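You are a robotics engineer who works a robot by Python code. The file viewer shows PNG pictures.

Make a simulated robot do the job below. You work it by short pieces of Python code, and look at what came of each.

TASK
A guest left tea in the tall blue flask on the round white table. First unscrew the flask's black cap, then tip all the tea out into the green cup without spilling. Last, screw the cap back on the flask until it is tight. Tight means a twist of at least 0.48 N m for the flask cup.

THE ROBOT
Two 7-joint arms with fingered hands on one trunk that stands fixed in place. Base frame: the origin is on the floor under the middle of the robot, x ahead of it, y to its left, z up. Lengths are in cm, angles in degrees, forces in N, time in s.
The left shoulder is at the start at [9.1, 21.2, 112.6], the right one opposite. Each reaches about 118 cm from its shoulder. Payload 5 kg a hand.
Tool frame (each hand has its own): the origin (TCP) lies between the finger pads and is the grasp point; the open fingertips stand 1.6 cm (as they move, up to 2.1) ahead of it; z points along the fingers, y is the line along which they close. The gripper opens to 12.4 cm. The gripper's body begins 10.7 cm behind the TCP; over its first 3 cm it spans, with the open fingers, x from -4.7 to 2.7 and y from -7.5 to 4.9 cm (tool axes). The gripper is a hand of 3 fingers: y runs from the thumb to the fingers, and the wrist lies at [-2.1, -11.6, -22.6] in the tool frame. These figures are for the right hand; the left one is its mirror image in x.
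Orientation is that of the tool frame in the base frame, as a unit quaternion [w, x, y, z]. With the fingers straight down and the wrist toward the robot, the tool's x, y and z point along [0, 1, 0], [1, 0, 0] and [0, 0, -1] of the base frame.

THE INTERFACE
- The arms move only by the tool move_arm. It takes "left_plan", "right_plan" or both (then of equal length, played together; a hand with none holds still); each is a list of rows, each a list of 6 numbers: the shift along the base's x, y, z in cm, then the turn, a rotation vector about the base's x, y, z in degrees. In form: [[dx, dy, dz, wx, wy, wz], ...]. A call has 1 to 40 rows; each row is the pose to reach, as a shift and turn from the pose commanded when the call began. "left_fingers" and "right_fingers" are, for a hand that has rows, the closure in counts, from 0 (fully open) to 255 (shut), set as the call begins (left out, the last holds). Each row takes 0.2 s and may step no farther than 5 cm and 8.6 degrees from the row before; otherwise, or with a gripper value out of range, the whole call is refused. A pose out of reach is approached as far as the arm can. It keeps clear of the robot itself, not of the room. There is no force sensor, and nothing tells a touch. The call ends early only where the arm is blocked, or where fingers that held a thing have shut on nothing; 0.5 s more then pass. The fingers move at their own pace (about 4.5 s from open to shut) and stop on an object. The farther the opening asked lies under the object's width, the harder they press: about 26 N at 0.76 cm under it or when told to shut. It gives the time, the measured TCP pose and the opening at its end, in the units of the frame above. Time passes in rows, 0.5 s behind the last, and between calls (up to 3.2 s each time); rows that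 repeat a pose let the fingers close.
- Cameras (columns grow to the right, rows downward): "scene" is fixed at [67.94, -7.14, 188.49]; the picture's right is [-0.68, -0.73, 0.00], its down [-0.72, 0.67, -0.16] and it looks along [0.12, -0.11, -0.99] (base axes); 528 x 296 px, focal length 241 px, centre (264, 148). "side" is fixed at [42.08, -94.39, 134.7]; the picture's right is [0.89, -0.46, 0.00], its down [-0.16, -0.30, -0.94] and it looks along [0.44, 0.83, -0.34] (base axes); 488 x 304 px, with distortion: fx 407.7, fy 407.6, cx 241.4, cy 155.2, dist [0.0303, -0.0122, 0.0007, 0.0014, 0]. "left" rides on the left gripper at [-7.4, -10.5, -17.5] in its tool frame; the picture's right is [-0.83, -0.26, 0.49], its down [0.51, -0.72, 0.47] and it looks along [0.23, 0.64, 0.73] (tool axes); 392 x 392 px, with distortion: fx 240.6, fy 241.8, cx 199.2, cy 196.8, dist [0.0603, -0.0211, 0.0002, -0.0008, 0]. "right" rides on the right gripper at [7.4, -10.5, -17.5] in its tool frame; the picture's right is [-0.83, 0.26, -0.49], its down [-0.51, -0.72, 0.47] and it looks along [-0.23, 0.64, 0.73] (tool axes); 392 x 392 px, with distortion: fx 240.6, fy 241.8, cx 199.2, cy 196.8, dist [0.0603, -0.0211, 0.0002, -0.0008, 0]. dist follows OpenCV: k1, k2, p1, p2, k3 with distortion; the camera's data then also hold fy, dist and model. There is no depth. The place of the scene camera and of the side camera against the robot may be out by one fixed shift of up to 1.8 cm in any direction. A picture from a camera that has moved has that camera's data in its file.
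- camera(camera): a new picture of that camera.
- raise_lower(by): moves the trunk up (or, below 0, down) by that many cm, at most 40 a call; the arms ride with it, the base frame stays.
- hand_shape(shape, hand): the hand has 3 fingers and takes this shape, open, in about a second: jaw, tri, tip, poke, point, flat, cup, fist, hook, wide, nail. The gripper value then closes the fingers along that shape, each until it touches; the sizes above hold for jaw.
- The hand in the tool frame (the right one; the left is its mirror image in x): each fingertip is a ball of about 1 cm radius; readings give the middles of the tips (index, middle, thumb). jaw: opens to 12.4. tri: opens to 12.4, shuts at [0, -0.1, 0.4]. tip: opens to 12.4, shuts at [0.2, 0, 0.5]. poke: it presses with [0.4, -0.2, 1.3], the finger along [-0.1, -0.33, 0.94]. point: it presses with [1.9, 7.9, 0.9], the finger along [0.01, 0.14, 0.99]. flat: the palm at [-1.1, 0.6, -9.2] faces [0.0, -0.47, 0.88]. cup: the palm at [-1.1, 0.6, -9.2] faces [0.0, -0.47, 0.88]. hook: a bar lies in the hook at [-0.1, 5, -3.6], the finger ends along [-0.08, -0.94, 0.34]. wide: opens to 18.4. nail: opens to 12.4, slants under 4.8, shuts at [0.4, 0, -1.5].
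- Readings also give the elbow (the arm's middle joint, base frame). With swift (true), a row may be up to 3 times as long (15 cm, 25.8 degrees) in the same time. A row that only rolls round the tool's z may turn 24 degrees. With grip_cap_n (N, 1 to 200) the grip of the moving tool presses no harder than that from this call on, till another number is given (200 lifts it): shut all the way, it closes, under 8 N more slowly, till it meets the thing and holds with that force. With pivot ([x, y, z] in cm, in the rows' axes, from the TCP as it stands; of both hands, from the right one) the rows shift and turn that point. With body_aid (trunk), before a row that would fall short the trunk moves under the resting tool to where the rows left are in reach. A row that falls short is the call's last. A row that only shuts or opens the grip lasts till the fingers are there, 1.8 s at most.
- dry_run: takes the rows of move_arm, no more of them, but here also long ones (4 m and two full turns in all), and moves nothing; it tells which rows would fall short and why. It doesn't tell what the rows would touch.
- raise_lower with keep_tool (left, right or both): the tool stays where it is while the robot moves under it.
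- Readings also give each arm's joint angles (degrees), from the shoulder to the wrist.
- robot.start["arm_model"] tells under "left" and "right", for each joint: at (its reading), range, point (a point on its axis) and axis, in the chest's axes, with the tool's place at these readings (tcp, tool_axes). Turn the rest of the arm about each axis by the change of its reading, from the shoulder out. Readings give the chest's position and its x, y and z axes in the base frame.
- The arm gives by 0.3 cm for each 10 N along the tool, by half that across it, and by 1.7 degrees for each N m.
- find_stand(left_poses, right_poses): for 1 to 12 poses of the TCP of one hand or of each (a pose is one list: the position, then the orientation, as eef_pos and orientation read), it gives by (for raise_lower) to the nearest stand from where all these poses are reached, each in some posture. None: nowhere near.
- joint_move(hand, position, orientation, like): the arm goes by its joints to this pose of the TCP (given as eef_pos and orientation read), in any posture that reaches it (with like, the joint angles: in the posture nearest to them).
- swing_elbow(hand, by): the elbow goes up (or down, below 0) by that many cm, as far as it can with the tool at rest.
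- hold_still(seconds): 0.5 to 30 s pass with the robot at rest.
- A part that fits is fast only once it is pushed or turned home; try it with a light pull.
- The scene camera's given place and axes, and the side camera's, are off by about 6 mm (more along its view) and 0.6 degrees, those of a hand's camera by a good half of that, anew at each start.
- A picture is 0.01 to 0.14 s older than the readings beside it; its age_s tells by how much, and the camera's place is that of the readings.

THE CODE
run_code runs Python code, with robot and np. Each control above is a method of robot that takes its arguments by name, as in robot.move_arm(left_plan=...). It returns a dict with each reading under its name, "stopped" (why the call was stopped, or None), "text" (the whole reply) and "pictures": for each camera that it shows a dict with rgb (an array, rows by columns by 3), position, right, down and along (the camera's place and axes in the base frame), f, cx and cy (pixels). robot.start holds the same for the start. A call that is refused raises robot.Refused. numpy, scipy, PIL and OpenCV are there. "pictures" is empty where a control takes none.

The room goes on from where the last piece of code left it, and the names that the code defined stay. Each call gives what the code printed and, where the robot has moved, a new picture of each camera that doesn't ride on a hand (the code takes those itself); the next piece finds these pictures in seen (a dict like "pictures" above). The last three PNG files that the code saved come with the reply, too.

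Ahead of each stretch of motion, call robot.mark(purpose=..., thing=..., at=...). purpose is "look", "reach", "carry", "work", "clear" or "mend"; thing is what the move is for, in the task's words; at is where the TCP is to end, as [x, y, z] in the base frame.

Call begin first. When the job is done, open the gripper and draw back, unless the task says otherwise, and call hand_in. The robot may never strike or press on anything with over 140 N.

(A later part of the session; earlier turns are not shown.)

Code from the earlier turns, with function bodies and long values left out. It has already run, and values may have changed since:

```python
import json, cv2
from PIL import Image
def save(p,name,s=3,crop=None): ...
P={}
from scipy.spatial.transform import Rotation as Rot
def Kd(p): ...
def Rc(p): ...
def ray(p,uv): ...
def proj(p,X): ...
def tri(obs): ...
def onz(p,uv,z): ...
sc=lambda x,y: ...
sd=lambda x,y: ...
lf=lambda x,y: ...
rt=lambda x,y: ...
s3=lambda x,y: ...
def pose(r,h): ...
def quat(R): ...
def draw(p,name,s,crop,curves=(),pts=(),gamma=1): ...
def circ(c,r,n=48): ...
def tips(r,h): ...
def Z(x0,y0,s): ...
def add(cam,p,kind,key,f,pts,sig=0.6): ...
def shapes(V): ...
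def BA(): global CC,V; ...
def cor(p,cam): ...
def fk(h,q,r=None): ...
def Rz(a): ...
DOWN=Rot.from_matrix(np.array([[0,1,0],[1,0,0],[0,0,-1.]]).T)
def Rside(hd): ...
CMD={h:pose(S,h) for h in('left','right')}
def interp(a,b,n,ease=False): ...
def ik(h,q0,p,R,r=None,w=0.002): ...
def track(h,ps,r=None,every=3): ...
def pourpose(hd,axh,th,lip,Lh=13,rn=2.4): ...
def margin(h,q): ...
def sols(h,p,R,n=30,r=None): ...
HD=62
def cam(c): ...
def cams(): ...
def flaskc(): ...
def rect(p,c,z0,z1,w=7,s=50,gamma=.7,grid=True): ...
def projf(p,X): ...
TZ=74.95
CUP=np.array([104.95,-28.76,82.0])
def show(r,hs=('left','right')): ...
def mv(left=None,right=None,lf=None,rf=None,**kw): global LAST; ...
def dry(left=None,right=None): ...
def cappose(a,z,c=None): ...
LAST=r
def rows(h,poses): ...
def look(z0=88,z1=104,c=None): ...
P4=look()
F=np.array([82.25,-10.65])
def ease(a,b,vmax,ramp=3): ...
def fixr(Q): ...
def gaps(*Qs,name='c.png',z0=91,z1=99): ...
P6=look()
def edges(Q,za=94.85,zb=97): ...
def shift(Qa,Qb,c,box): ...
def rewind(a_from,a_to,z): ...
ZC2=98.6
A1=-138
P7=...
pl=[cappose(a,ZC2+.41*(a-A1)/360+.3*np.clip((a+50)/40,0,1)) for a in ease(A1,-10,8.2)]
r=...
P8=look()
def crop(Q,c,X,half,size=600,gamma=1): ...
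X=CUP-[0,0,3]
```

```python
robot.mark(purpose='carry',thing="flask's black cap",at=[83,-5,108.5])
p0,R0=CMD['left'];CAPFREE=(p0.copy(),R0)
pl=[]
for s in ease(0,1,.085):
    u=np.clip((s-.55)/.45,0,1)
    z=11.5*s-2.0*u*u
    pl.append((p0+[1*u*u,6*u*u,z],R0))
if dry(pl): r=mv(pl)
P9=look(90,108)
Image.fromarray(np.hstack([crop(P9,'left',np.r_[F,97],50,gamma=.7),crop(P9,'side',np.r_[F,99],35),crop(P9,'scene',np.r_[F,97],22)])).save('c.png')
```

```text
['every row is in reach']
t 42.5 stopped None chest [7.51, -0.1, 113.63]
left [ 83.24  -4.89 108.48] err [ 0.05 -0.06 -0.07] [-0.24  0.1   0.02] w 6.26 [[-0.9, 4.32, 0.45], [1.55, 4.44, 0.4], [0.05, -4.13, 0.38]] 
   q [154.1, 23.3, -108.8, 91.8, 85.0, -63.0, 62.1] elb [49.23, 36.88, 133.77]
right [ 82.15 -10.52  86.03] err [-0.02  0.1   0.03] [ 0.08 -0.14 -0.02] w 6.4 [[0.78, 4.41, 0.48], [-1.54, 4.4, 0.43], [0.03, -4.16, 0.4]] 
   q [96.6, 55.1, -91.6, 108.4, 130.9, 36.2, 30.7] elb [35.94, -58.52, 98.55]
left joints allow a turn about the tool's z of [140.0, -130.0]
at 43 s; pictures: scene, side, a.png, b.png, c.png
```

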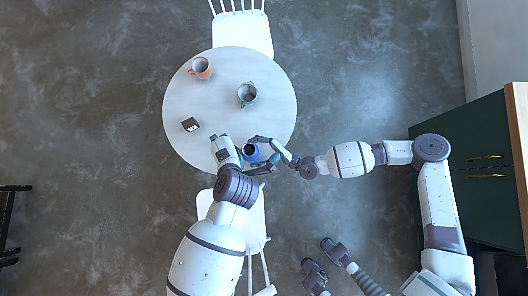

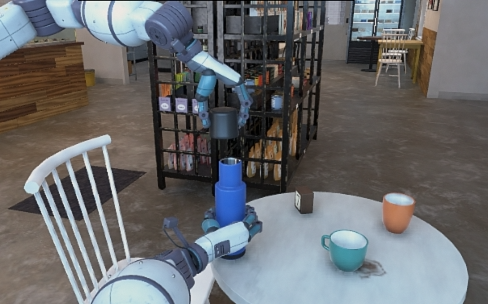

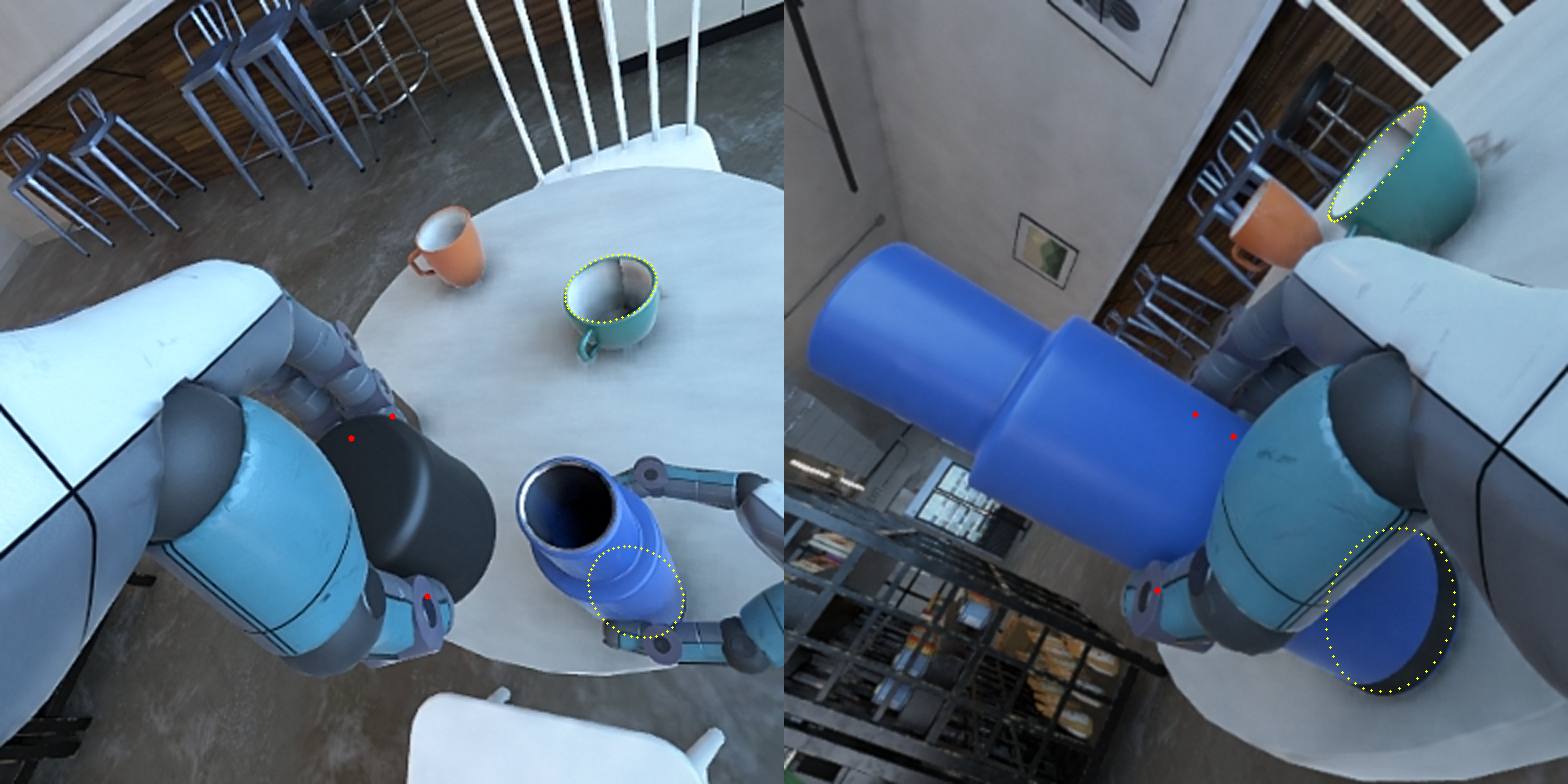

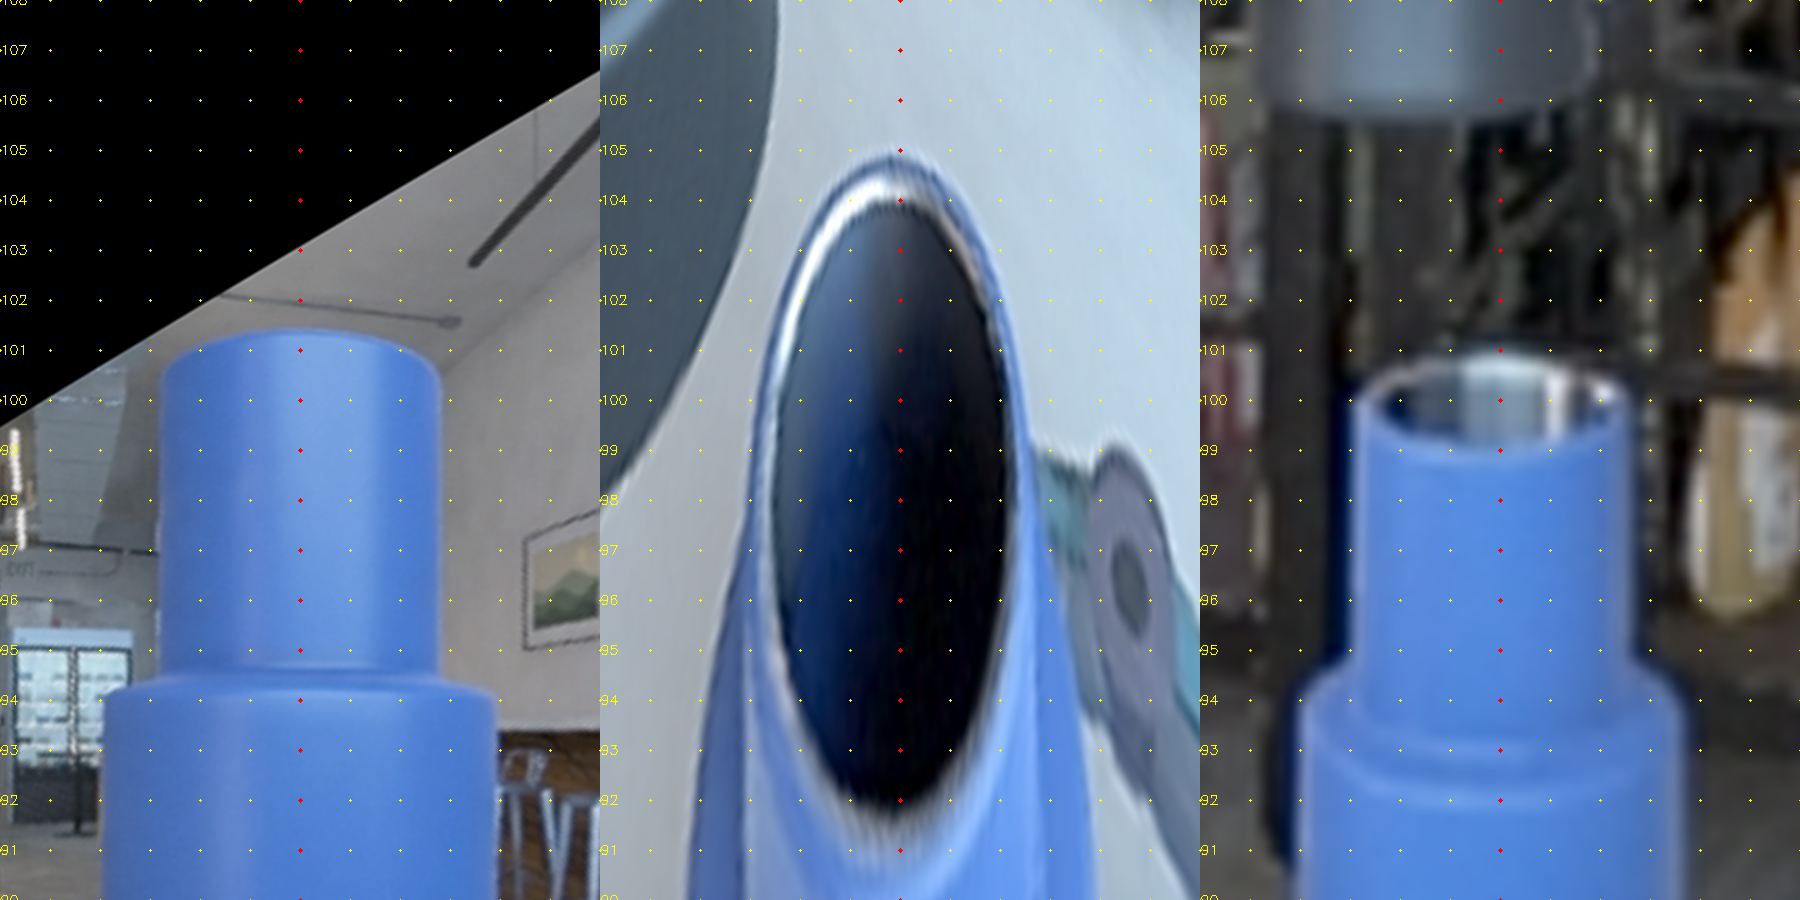

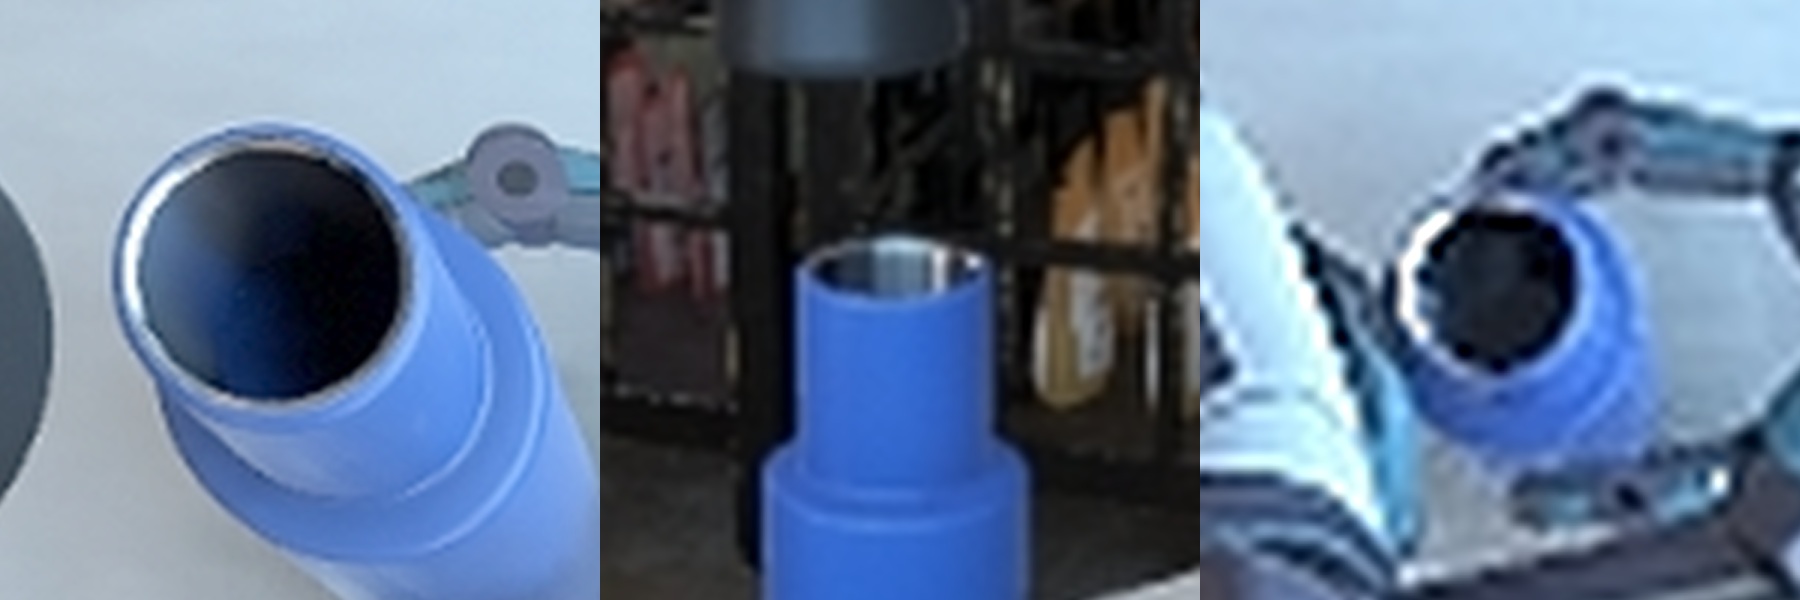

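```python
G0=(CMD['right'][0].copy(),CMD['right'][1])
FT=G0[1].inv().apply(np.r_[F,86]-G0[0])   # flask axis in the tool
HD2,AXH=50,15
ax=np.array([np.cos(np.radians(AXH)),np.sin(np.radians(AXH)),0]);DP=np.cross([0,0,1],ax)
def lipz(th): return np.interp(th,[50,60,66,72,78,85,130],[94,90.1,87.8,85.6,84.3,83.8,83.8])
LC=np.zeros(3)
def pp(th):
    Rt=Rot.from_rotvec(-ax*np.radians(th));R=Rt*Rside(HD2)
    lip=np.r_[CUP[:2],lipz(th)]-DP*np.interp(th,[85,115],[1.4,0.7])+LC
    return lip-Rt.apply(DP*2.72+[0,0,14.2])-R.apply(FT),R
def ring(x,r,n=36):
    t=np.linspace(0,2*np.pi,n,endpoint=False);return FT+np.c_[np.full(n,x),r*np.cos(t),r*np.sin(t)]
FL=np.vstack([ring(x,3.8) for x in np.linspace(-11.05,8.2,14)]+[ring(x,2.72) for x in np.linspace(8.6,14.2,8)])
HB=[((0,-4.3,.4),1.3),((0,-5.2,-2.5),1.7),((0,-6,-7),2),((0,-6,-12),2.6),((.9,4.4,.5),1.3),((-1.6,4.4,.5),1.3),((-2.2,6.5,-4),1.7),((1.5,6.5,-4),1.7),((-1,3,-10),3.5),((-1,-4,-15),4),((-2.1,-11.6,-22.6),6.5),((7.4,-10.5,-17.5),3)]
CUPP=np.vstack([circ((CUP[0],CUP[1],z),4.5,60) for z in np.linspace(77,82,6)]+[[[CUP[0]-.3*k,CUP[1]+.95*k,81]] for k in(5,6,7.3)])
from scipy.spatial import cKDTree
KT=cKDTree(CUPP)
def clear(ps):
    o=[]
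    for p,R in ps:
        X=p+R.apply(FL);H=p+R.apply([h[0] for h in HB]);rr=np.array([h[1] for h in HB])
        o.append([X[:,2].min()-TZ,KT.query(X)[0].min(),(H[:,2]-rr).min()-TZ,(KT.query(H)[0]-rr).min()])
    return np.array(o).round(1)
def ss(x): x=np.clip(x,0,1);return x*x*(3-2*x)
def carry(s,th1=62):
    e=pp(th1)[0];C=[G0[0],G0[0]+[0,0,9],np.array([88,-44,92.]),e+[-2,-1,6],e]
    from math import comb
    p=sum(comb(4,i)*s**i*(1-s)**(4-i)*C[i] for i in range(5))
    return p,Rot.from_rotvec(-ax*np.radians(th1*(.5*ss((s-.35)/.65)+.5*np.clip((s-.35)/.65,0,1)**1.6)))*Rside(HD+(HD2-HD)*ss((s-.1)/.8))
pc=[carry(s) for s in ease(0,1,1/25,6)]
print(len(pc));print(clear(pc).T)
pq=[pp(t) for t in np.arange(66,126,7)];print(clear(pq).T)
dry(None,pc+pq);track('right',pc+pq,LAST,4)
```

```text
31
[[ 0.2  0.6  1.2  1.8  2.6  3.4  4.1  4.7  5.2  5.5  5.8  5.9  5.9  5.7
   5.5  5.1  4.8  4.5  4.1  3.8  3.5  3.3  3.1  2.9  2.7  2.4  2.2  2.
   1.8  1.7  1.6]
 [19.6 19.5 19.4 19.2 18.7 18.  17.  15.8 14.4 12.7 11.   9.4  7.9  6.6
   5.8  5.4  5.5  6.   6.7  7.4  7.9  8.2  8.1  7.8  7.2  6.4  5.7  5.1
   4.5  4.2  4. ]
 [ 2.7  3.   3.6  4.3  5.   5.8  6.6  7.2  7.6  8.   8.2  8.3  8.5  8.7
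   8.8  9.   9.1  9.1  9.1  8.9  8.8  8.5  8.2  7.8  7.4  7.   6.6  6.2
   5.9  5.6  5.5]
 [15.9 16.  16.  15.9 15.6 15.1 14.4 13.5 12.7 11.9 11.3 11.  10.2  9.7
   9.5  9.7 10.  10.5 10.   9.3  8.7  8.3  8.   7.8  7.7  7.7  7.7  7.8
   7.8  7.8  7.8]]
[[ 1.6  2.   3.8  6.5  8.2  8.9  8.9  8.9  8.9]
 [ 3.1  2.3  1.6  1.6  2.   2.4  2.9  3.3  3.5]
 [ 4.8  3.9  4.4  5.7  7.4  9.2 10.9 12.4 12.9]
 [ 8.3  9.   9.6  9.8  9.9 10.1 10.3 10.6 11. ]]
['every row is in reach']
3 [ 82.3 -11.2  87.8] [ 98.  56. -92. 110. 134.  35.  29.] 0.0 elb [ 36. -59. 100.] wr [ 61. -26.  86.]
7 [ 83.7 -16.7  90.7] [100.  61. -90. 109. 132.  30.  33.] 0.0 elb [ 33. -61. 102.] wr [ 63. -31.  89.]
11 [ 87.4 -25.8  91.9] [ 99.  65. -85. 102. 123.  23.  44.] 0.0 elb [ 31. -63. 103.] wr [ 66. -39.  90.]
15 [ 93.  -34.6  91.6] [ 98.  64. -82.  90. 108.  16.  53.] 0.0 elb [ 31. -63. 102.] wr [ 71. -47.  90.]
19 [ 99.4 -40.7  90.3] [102.  59. -84.  75.  87.  15.  59.] 0.0 elb [ 35. -61. 103.] wr [ 77. -52.  90.]
23 [105.4 -43.4  88.2] [107.  52. -91.  60.  73.  20.  58.] 0.0 elb [ 40. -57. 103.] wr [ 82. -54.  89.]
27 [108.4 -43.6  85.8] [108.  46. -94.  51.  66.  23.  54.] 0.0 elb [ 43. -53. 102.] wr [ 85. -54.  88.]
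31 [108.9 -43.7  84.5] [107.  45. -93.  49.  65.  24.  49.] 0.0 elb [ 44. -53. 102.] wr [ 85. -53.  87.]
35 [108.8 -43.4  87.4] [106.  48. -85.  56.  62.  17.  19.] 0.0 elb [ 42. -54. 102.] wr [ 85. -52.  91.]
39 [107.8 -39.7  93.6] [ 96.  48. -60.  69.  52.   1. -14.] 0.0 elb [ 40. -55.  98.] wr [ 84. -46.  98.]
at 43 s; pictures: scene, side
```

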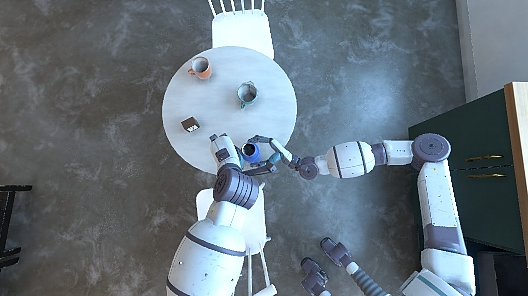

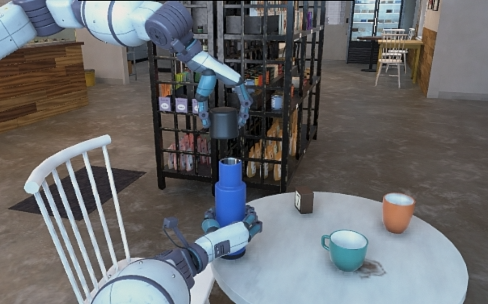

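```python
HD2,AXH=46,11
ax=np.array([np.cos(np.radians(AXH)),np.sin(np.radians(AXH)),0]);DP=np.cross([0,0,1],ax)
pc=[carry(s) for s in ease(0,1,1/25,6)];print(clear(pc)[5:].min(0))
def fcirc(r=None):
    p,R=pose(r or LAST,'right');return [p+R.apply(ring(x,rr)) for x,rr in((14.2,2.72),(8.1,3.78),(-11.05,3.78))]+[circ(CUP,4.43)]
def plook():
    Q=cams()
    Image.fromarray(np.hstack([draw(cor(Q[k],k),None,2,None,fcirc()) for k in('left','right')])).save('a.png')
    X=CUP+[0,-2,1]
    Image.fromarray(np.hstack([crop(Q,'left',X,50),crop(Q,'side',X,50),crop(Q,'scene',X,25)])).save('b.png')
    return Q
robot.mark(purpose='carry',thing='tall blue flask',at=[round(float(v),1) for v in pc[-1][0]])
if dry(None,pc+[pp(t) for t in np.arange(66,126,7)]): r=mv(None,pc)
P10=plook()
```

```text
[1.6 4.  5.5 7.8]
['every row is in reach']
t 49.8 stopped None chest [7.63, -0.12, 113.64]
left [ 83.28  -4.92 108.43] err [ 0.09 -0.09 -0.12] [-0.24  0.1   0.02] w 6.2 [[-0.9, 4.32, 0.45], [1.55, 4.44, 0.4], [0.05, -4.13, 0.38]] 
   q [154.0, 23.3, -108.8, 91.8, 84.9, -63.0, 62.1] elb [48.95, 37.1, 133.99]
right [107.62 -43.69  84.96] err [-0.17 -0.01 -0.05] [0.15 0.   0.13] w 6.38 [[0.8, 4.28, 0.39], [-1.54, 4.4, 0.43], [-0.01, -4.24, 0.42]] 
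   q [105.6, 48.3, -90.6, 56.2, 83.0, 20.7, 32.6] elb [42.01, -54.42, 101.47]
right joints allow a turn about the tool's z of [0.0, -50.0]
at 50 s; pictures: scene, side, a.png, b.png
```

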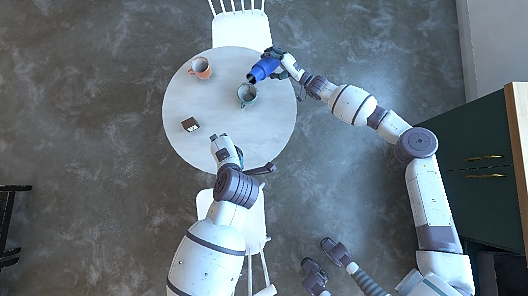

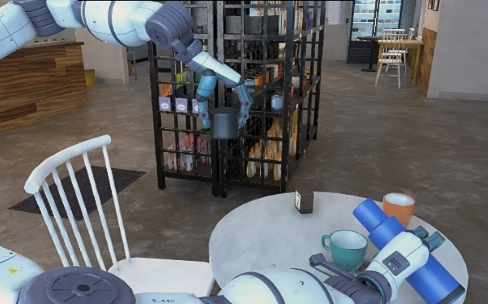

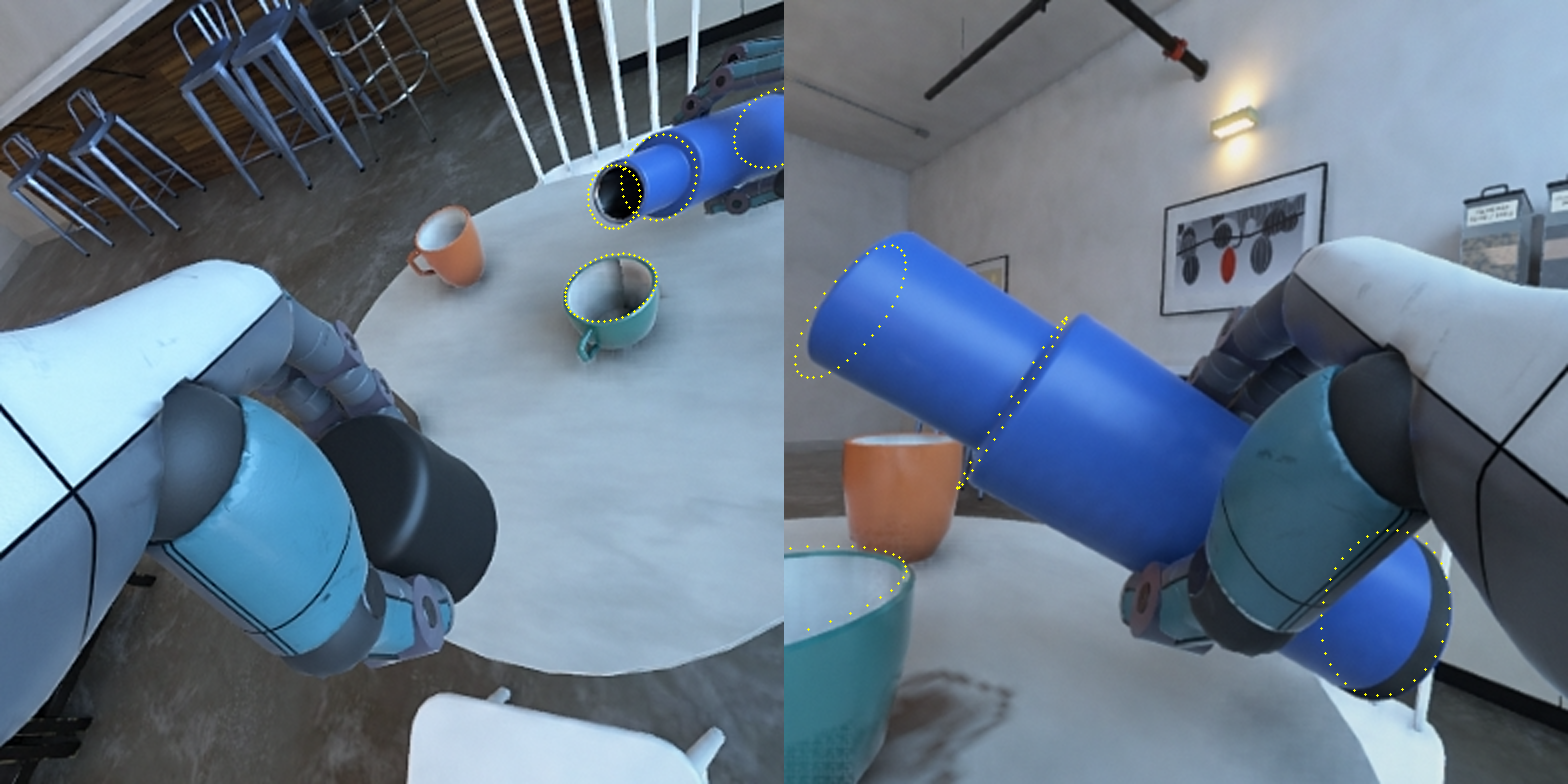

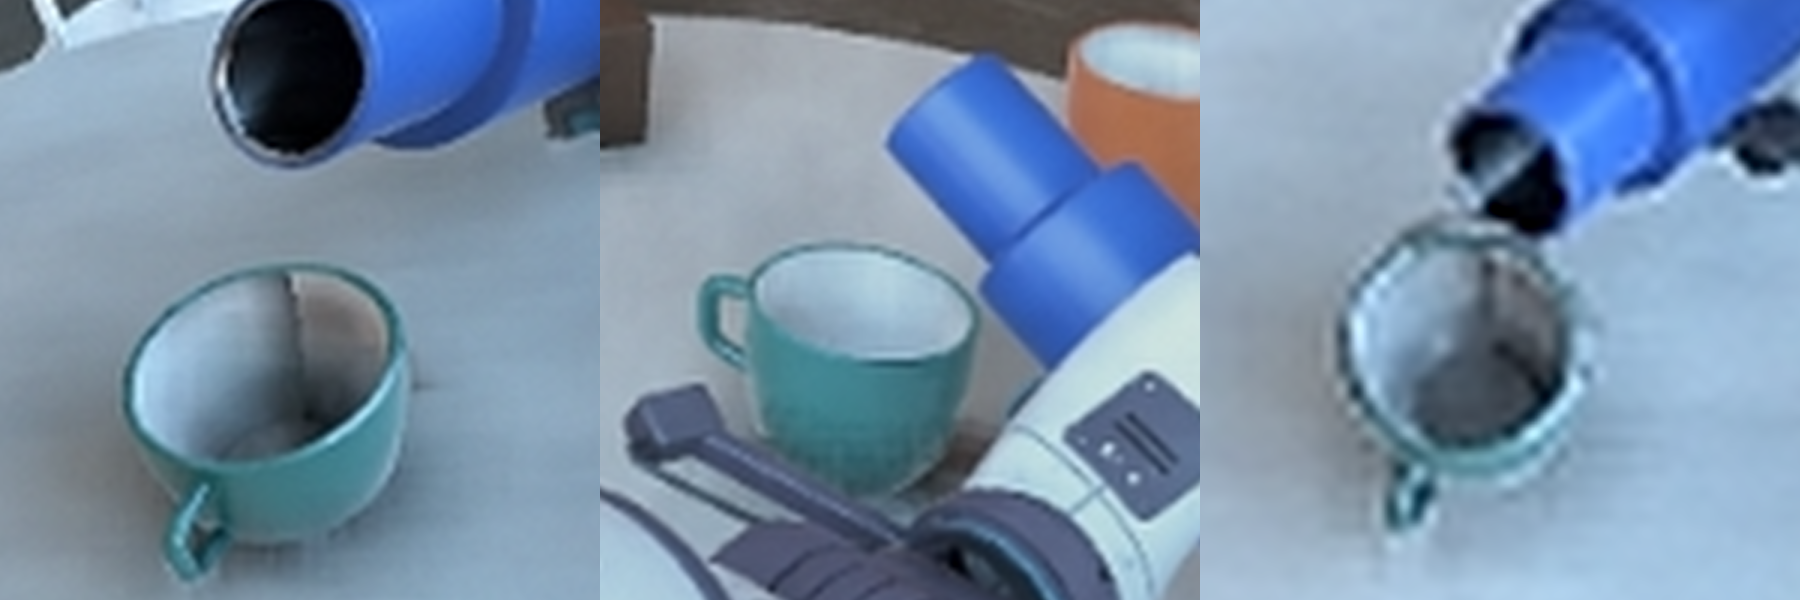

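```python
LC=DP*0.2
robot.mark(purpose='work',thing='tip the tea into the green cup',at=[round(float(v),1) for v in pp(118)[0]])
th=[62.7,64,65.7,67.5,69.3,71,72.5,73.8,75]+list(np.arange(75.8,87.1,.7))
r=mv(None,[pp(t) for t in th]);print(th[-1])
P11=plook()
```

```text
t 55.3 stopped None chest [7.67, -0.12, 113.63]
left [ 83.25  -4.8  108.38] err [ 0.06  0.03 -0.17] [-0.24  0.1   0.02] w 6.21 [[-0.9, 4.32, 0.45], [1.55, 4.44, 0.4], [0.05, -4.13, 0.38]] 
   q [154.0, 23.3, -108.8, 91.8, 84.9, -63.1, 62.1] elb [49.15, 37.18, 134.23]
right [107.82 -44.05  85.78] err [-0.03 -0.09  0.07] [ 0.17  0.07 -0.2 ] w 6.34 [[0.8, 4.28, 0.39], [-1.63, 4.36, 0.53], [0.03, -4.42, 0.45]] 
   q [105.0, 49.3, -86.6, 59.4, 84.2, 18.0, 3.8] elb [41.4, -54.88, 101.78]
right joints allow a turn about the tool's z of [0.0, -70.0]
87.00000000000004
at 56 s; pictures: scene, side, a.png, b.png
```

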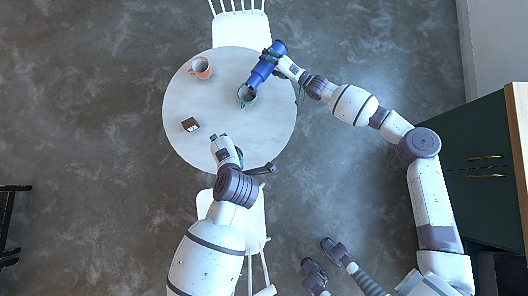

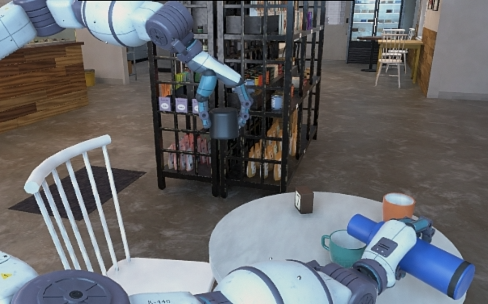

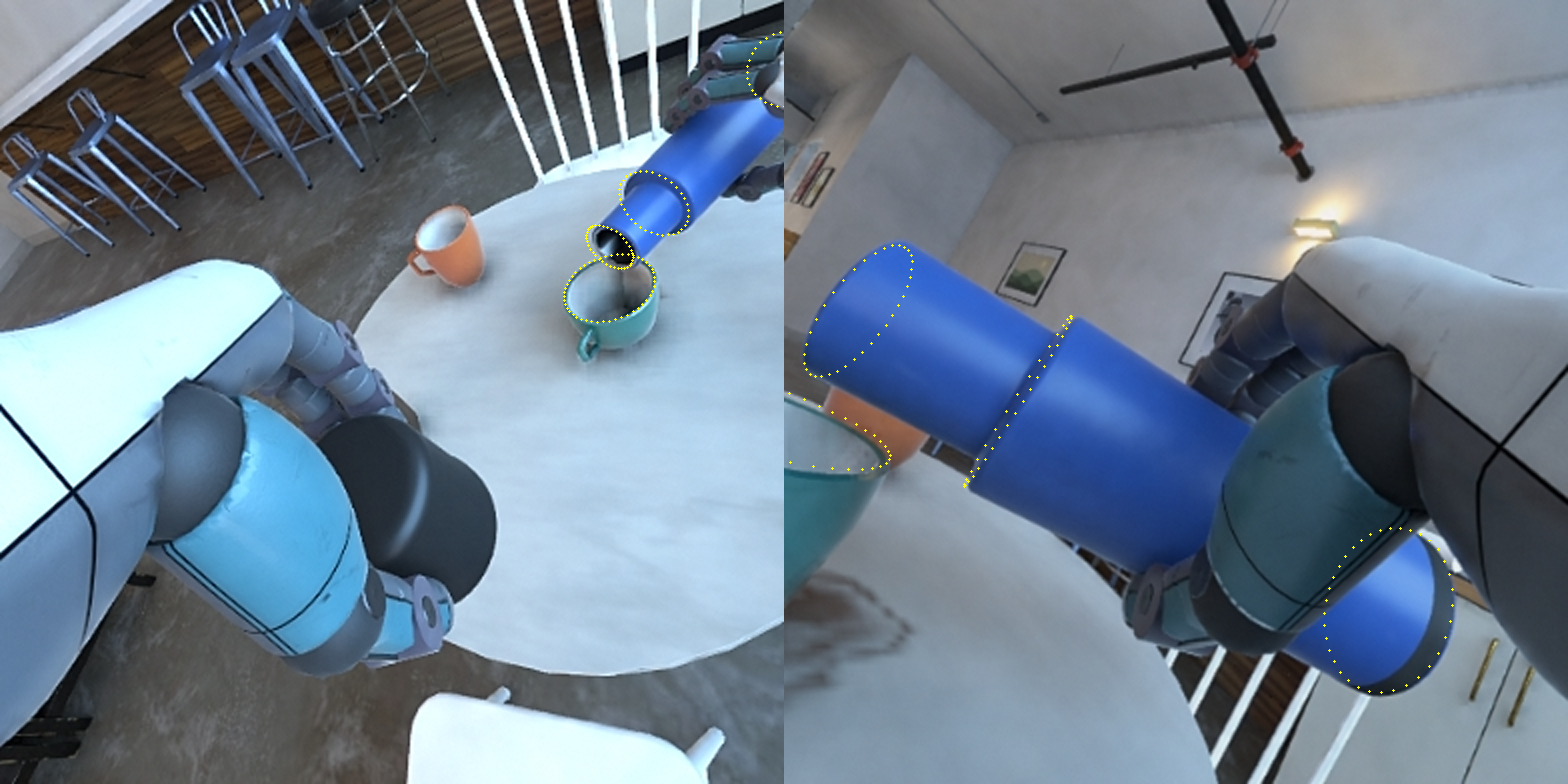

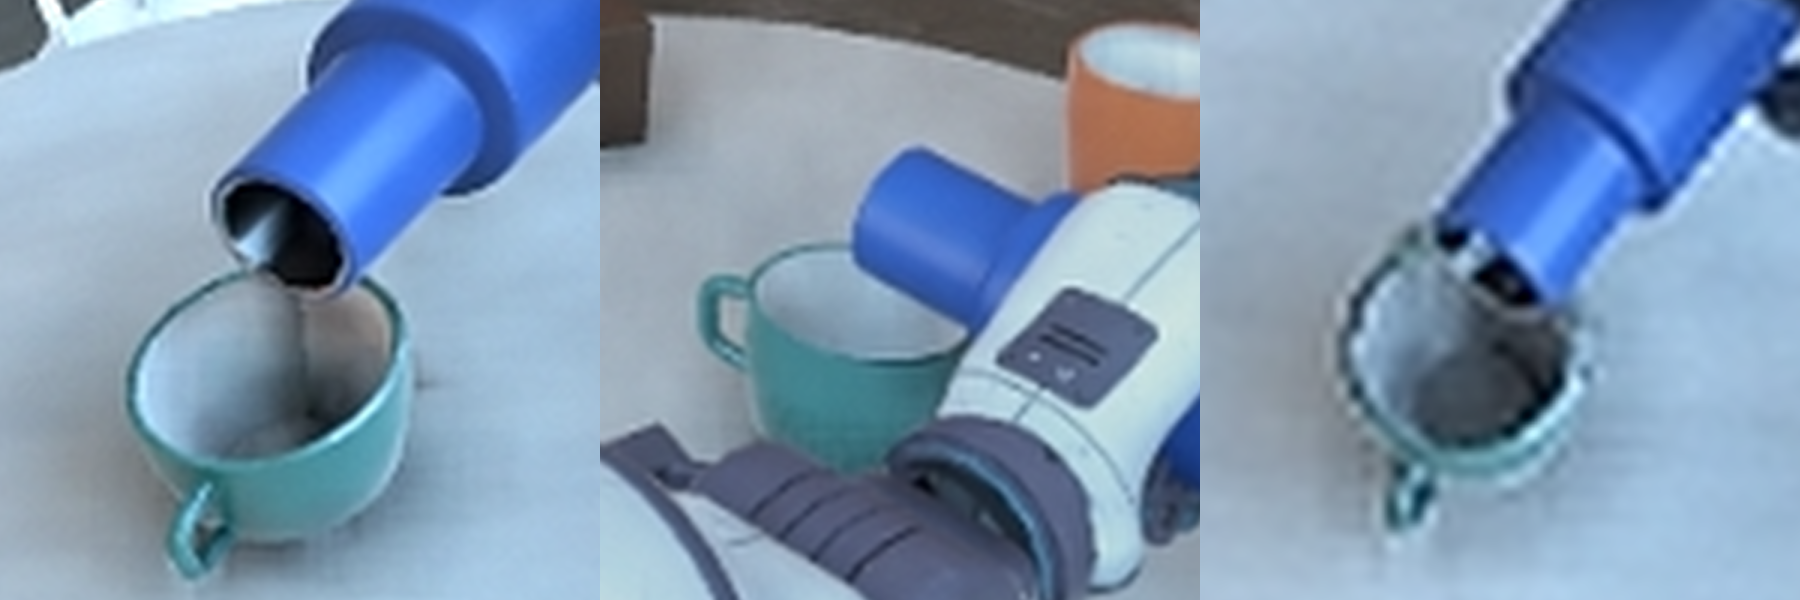

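```python
r=mv(None,[pp(t) for t in np.linspace(87.5,101,26)])
P12=plook()
```

```text
t 62.4 stopped None chest [7.64, -0.11, 113.65]
left [ 83.22  -4.79 108.4 ] err [ 0.03  0.04 -0.15] [-0.24  0.1   0.02] w 6.21 [[-0.9, 4.32, 0.45], [1.55, 4.44, 0.4], [0.05, -4.13, 0.38]] 
   q [153.9, 23.3, -108.7, 91.8, 84.8, -63.1, 62.1] elb [49.15, 37.18, 134.23]
right [107.52 -42.66  89.18] err [-0.09  0.11  0.06] [ 0.12 -0.21 -0.11] w 6.4 [[0.8, 4.28, 0.39], [-1.56, 4.31, 0.56], [-0.14, -4.44, 0.4]] 
   q [104.5, 50.8, -81.5, 65.1, 93.9, 13.9, -23.1] elb [40.28, -55.8, 102.25]
right joints allow a turn about the tool's z of [0.0, 0.0]
at 63 s; pictures: scene, side, a.png, b.png
```

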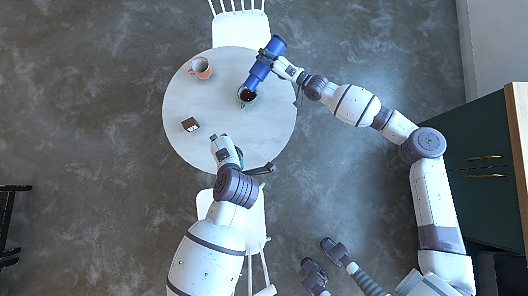

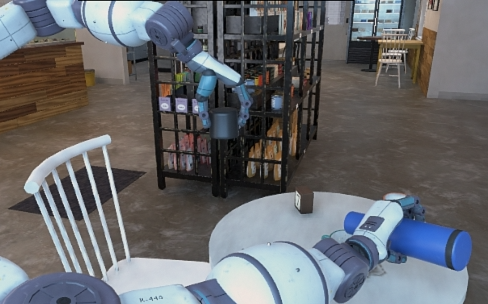

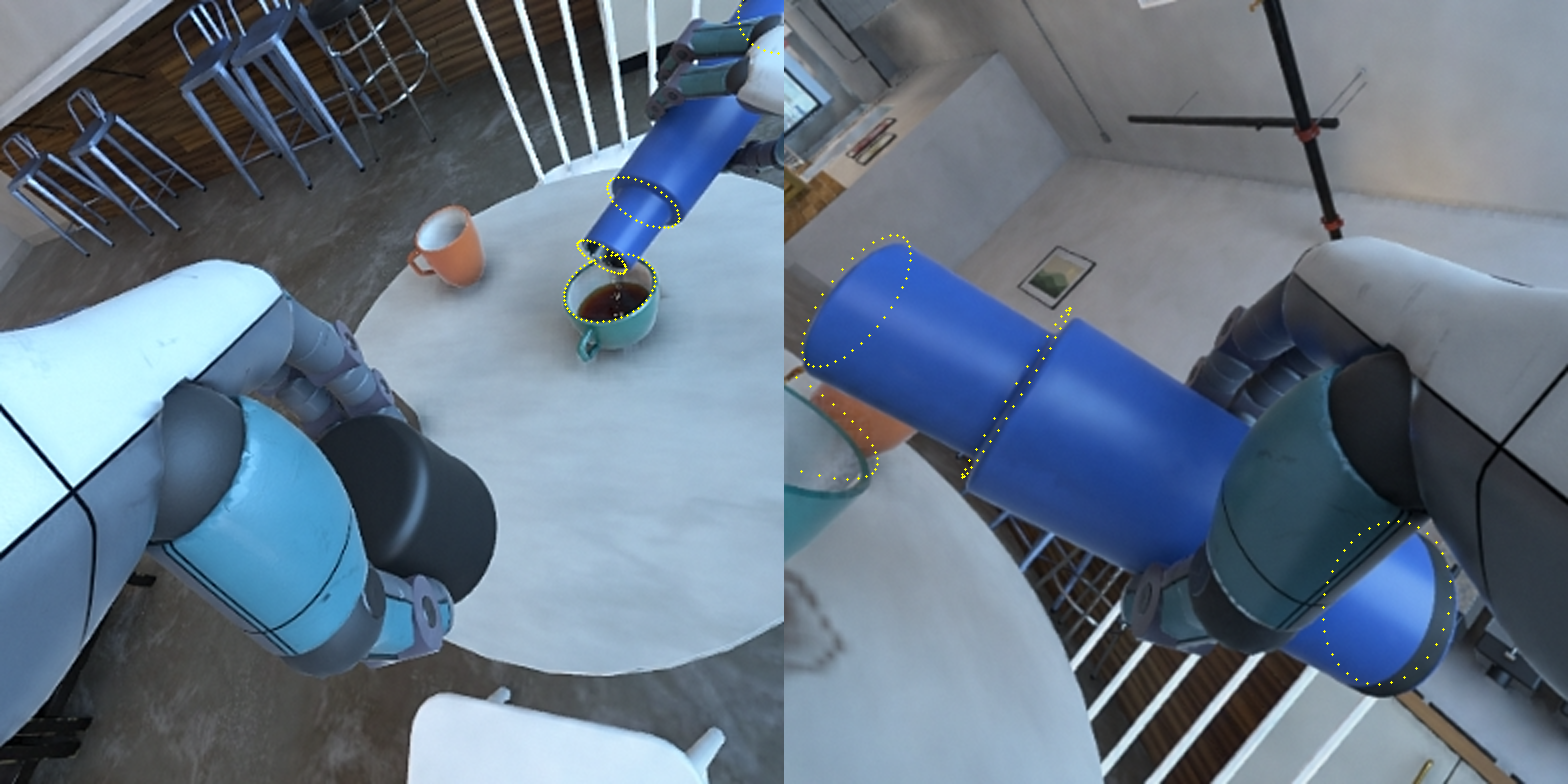

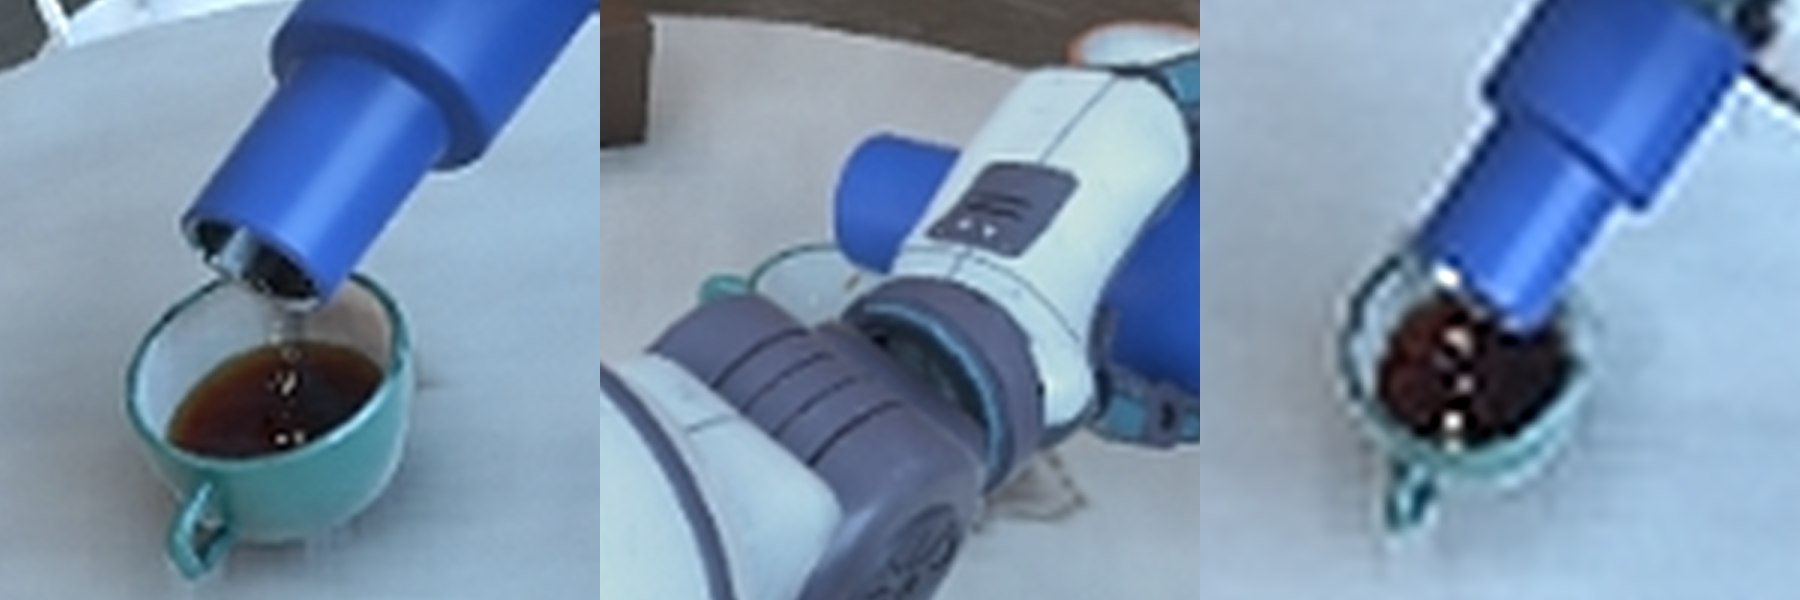

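```python
def pp2(th,k=0):
    p,R=pp(th);Y=Rz(-k*ss((th-101)/44));c=np.r_[CUP[:2],0]
    return c+Y.apply(p-c)-DP*.6*ss((th-101)/20),Y*R
for k in(0,8):
    pq=[pp2(t,k) for t in ease(101,148,2.4)]
    dry(None,pq);track('right',pq,LAST,3);print(clear(pq).min(0))
```

```text
['every row is in reach']
2 [107.5 -42.4  89.9] [105.  51. -81.  67.  99.  13. -31.] 0.0 elb [ 40. -56. 102.] wr [ 83. -48.  94.]
5 [107.4 -41.7  91.5] [108.  52. -85.  69. 108.  14. -46.] 0.0 elb [ 40. -57. 104.] wr [ 83. -47.  95.]
8 [107.2 -40.8  92.9] [112.  52. -90.  72. 117.  15. -59.] 0.0 elb [ 41. -57. 106.] wr [ 83. -46.  97.]
11 [107.  -39.7  94.2] [117.  52. -96.  74. 124.  17. -70.] 0.0 elb [ 41. -57. 108.] wr [ 82. -44.  98.]
14 [106.7 -38.3  95.4] [ 121.   52. -102.   76.  130.   20.  -80.] 0.0 elb [ 41. -57. 110.] wr [ 82. -42.  99.]
17 [106.5 -36.9  96.4] [ 125.   51. -107.   79.  135.   22.  -89.] 0.0 elb [ 42. -56. 112.] wr [ 82. -40. 100.]
20 [106.2 -35.4  97.1] [ 128.   50. -111.   80.  138.   25.  -96.] 0.0 elb [ 43. -56. 114.] wr [ 81. -39. 101.]
22 [106.1 -35.   97.3] [ 129.   50. -113.   81.  139.   25.  -98.] 0.0 elb [ 43. -56. 114.] wr [ 81. -38. 101.]
[8.9 2.5 9.3 9.9]
['every row is in reach']
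2 [107.5 -42.4  89.9] [105.  51. -82.  67. 100.  13. -32.] 0.0 elb [ 40. -56. 102.] wr [ 83. -48.  94.]
5 [107.1 -41.7  91.5] [110.  52. -88.  70. 115.  16. -52.] 0.0 elb [ 40. -57. 105.] wr [ 83. -47.  95.]
8 [106.7 -40.9  92.9] [116.  53. -96.  74. 128.  20. -67.] 0.0 elb [ 41. -57. 107.] wr [ 82. -45.  97.]
11 [106.2 -39.8  94.2] [ 121.   52. -103.   78.  139.   25.  -81.] 0.0 elb [ 41. -57. 110.] wr [ 81. -42.  98.]
14 [105.7 -38.5  95.4] [ 126.   51. -109.   81.  146.   29.  -92.] 0.0 elb [ 42. -57. 112.] wr [ 81. -40.  99.]
17 [105.4 -37.   96.4] [ 129.   50. -113.   83.  151.   33. -101.] 0.0 elb [ 43. -56. 114.] wr [ 80. -37. 100.]
20 [105.3 -35.5  97.1] [ 132.   48. -116.   84.  154.   35. -108.] 0.0 elb [ 43. -55. 115.] wr [ 80. -35. 101.]
22 [105.3 -35.1  97.3] [ 132.   48. -117.   84.  154.   36. -109.] 0.0 elb [ 44. -55. 116.] wr [ 80. -35. 101.]
[8.9 2.5 9.3 9.9]
at 67 s; pictures: scene, side
```

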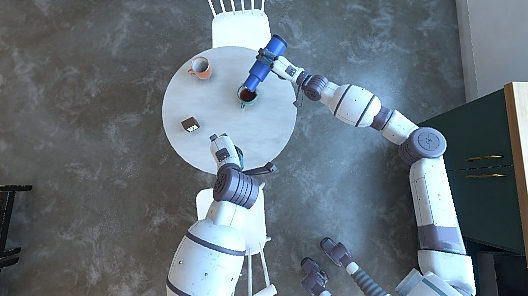

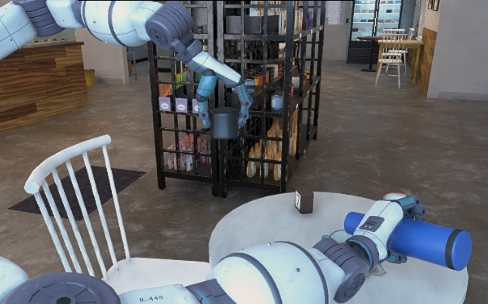

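```python
P12b=cams()
robot.mark(purpose='work',thing='tip the tea into the green cup',at=[round(float(v),1) for v in pp2(145)[0]])
r=mv(None,[pp2(t) for t in ease(101,145,2.2,4)])
r=robot.hold_still(seconds=1.5);LAST=r
P13=plook()
Image.fromarray(np.hstack([crop(Q,'left',CUP,40) for Q in(P12,P12b,P13)])).save('c.png')
```

```text
t 71.8 stopped None chest [7.63, -0.09, 113.65]
left [ 83.21  -4.78 108.41] err [ 0.02  0.05 -0.14] [-0.24  0.1   0.02] w 6.21 [[-0.9, 4.32, 0.45], [1.55, 4.44, 0.4], [0.05, -4.13, 0.38]] 
   q [153.9, 23.3, -108.7, 91.8, 84.8, -63.1, 62.1] elb [49.15, 37.18, 134.23]
right [106.39 -35.74  96.9 ] err [ 0.15 -0.03 -0.06] [ 0.24  0.15 -0.12] w 6.43 [[0.8, 4.28, 0.39], [-1.46, 4.46, 0.59], [0.03, -4.23, 0.42]] 
   q [126.5, 50.5, -108.7, 79.8, 137.9, 23.2, -95.9] elb [41.96, -55.94, 113.01]
right joints allow a turn about the tool's z of [360.0, -230.0]
at 74 s; pictures: scene, side, a.png, b.png, c.png
```

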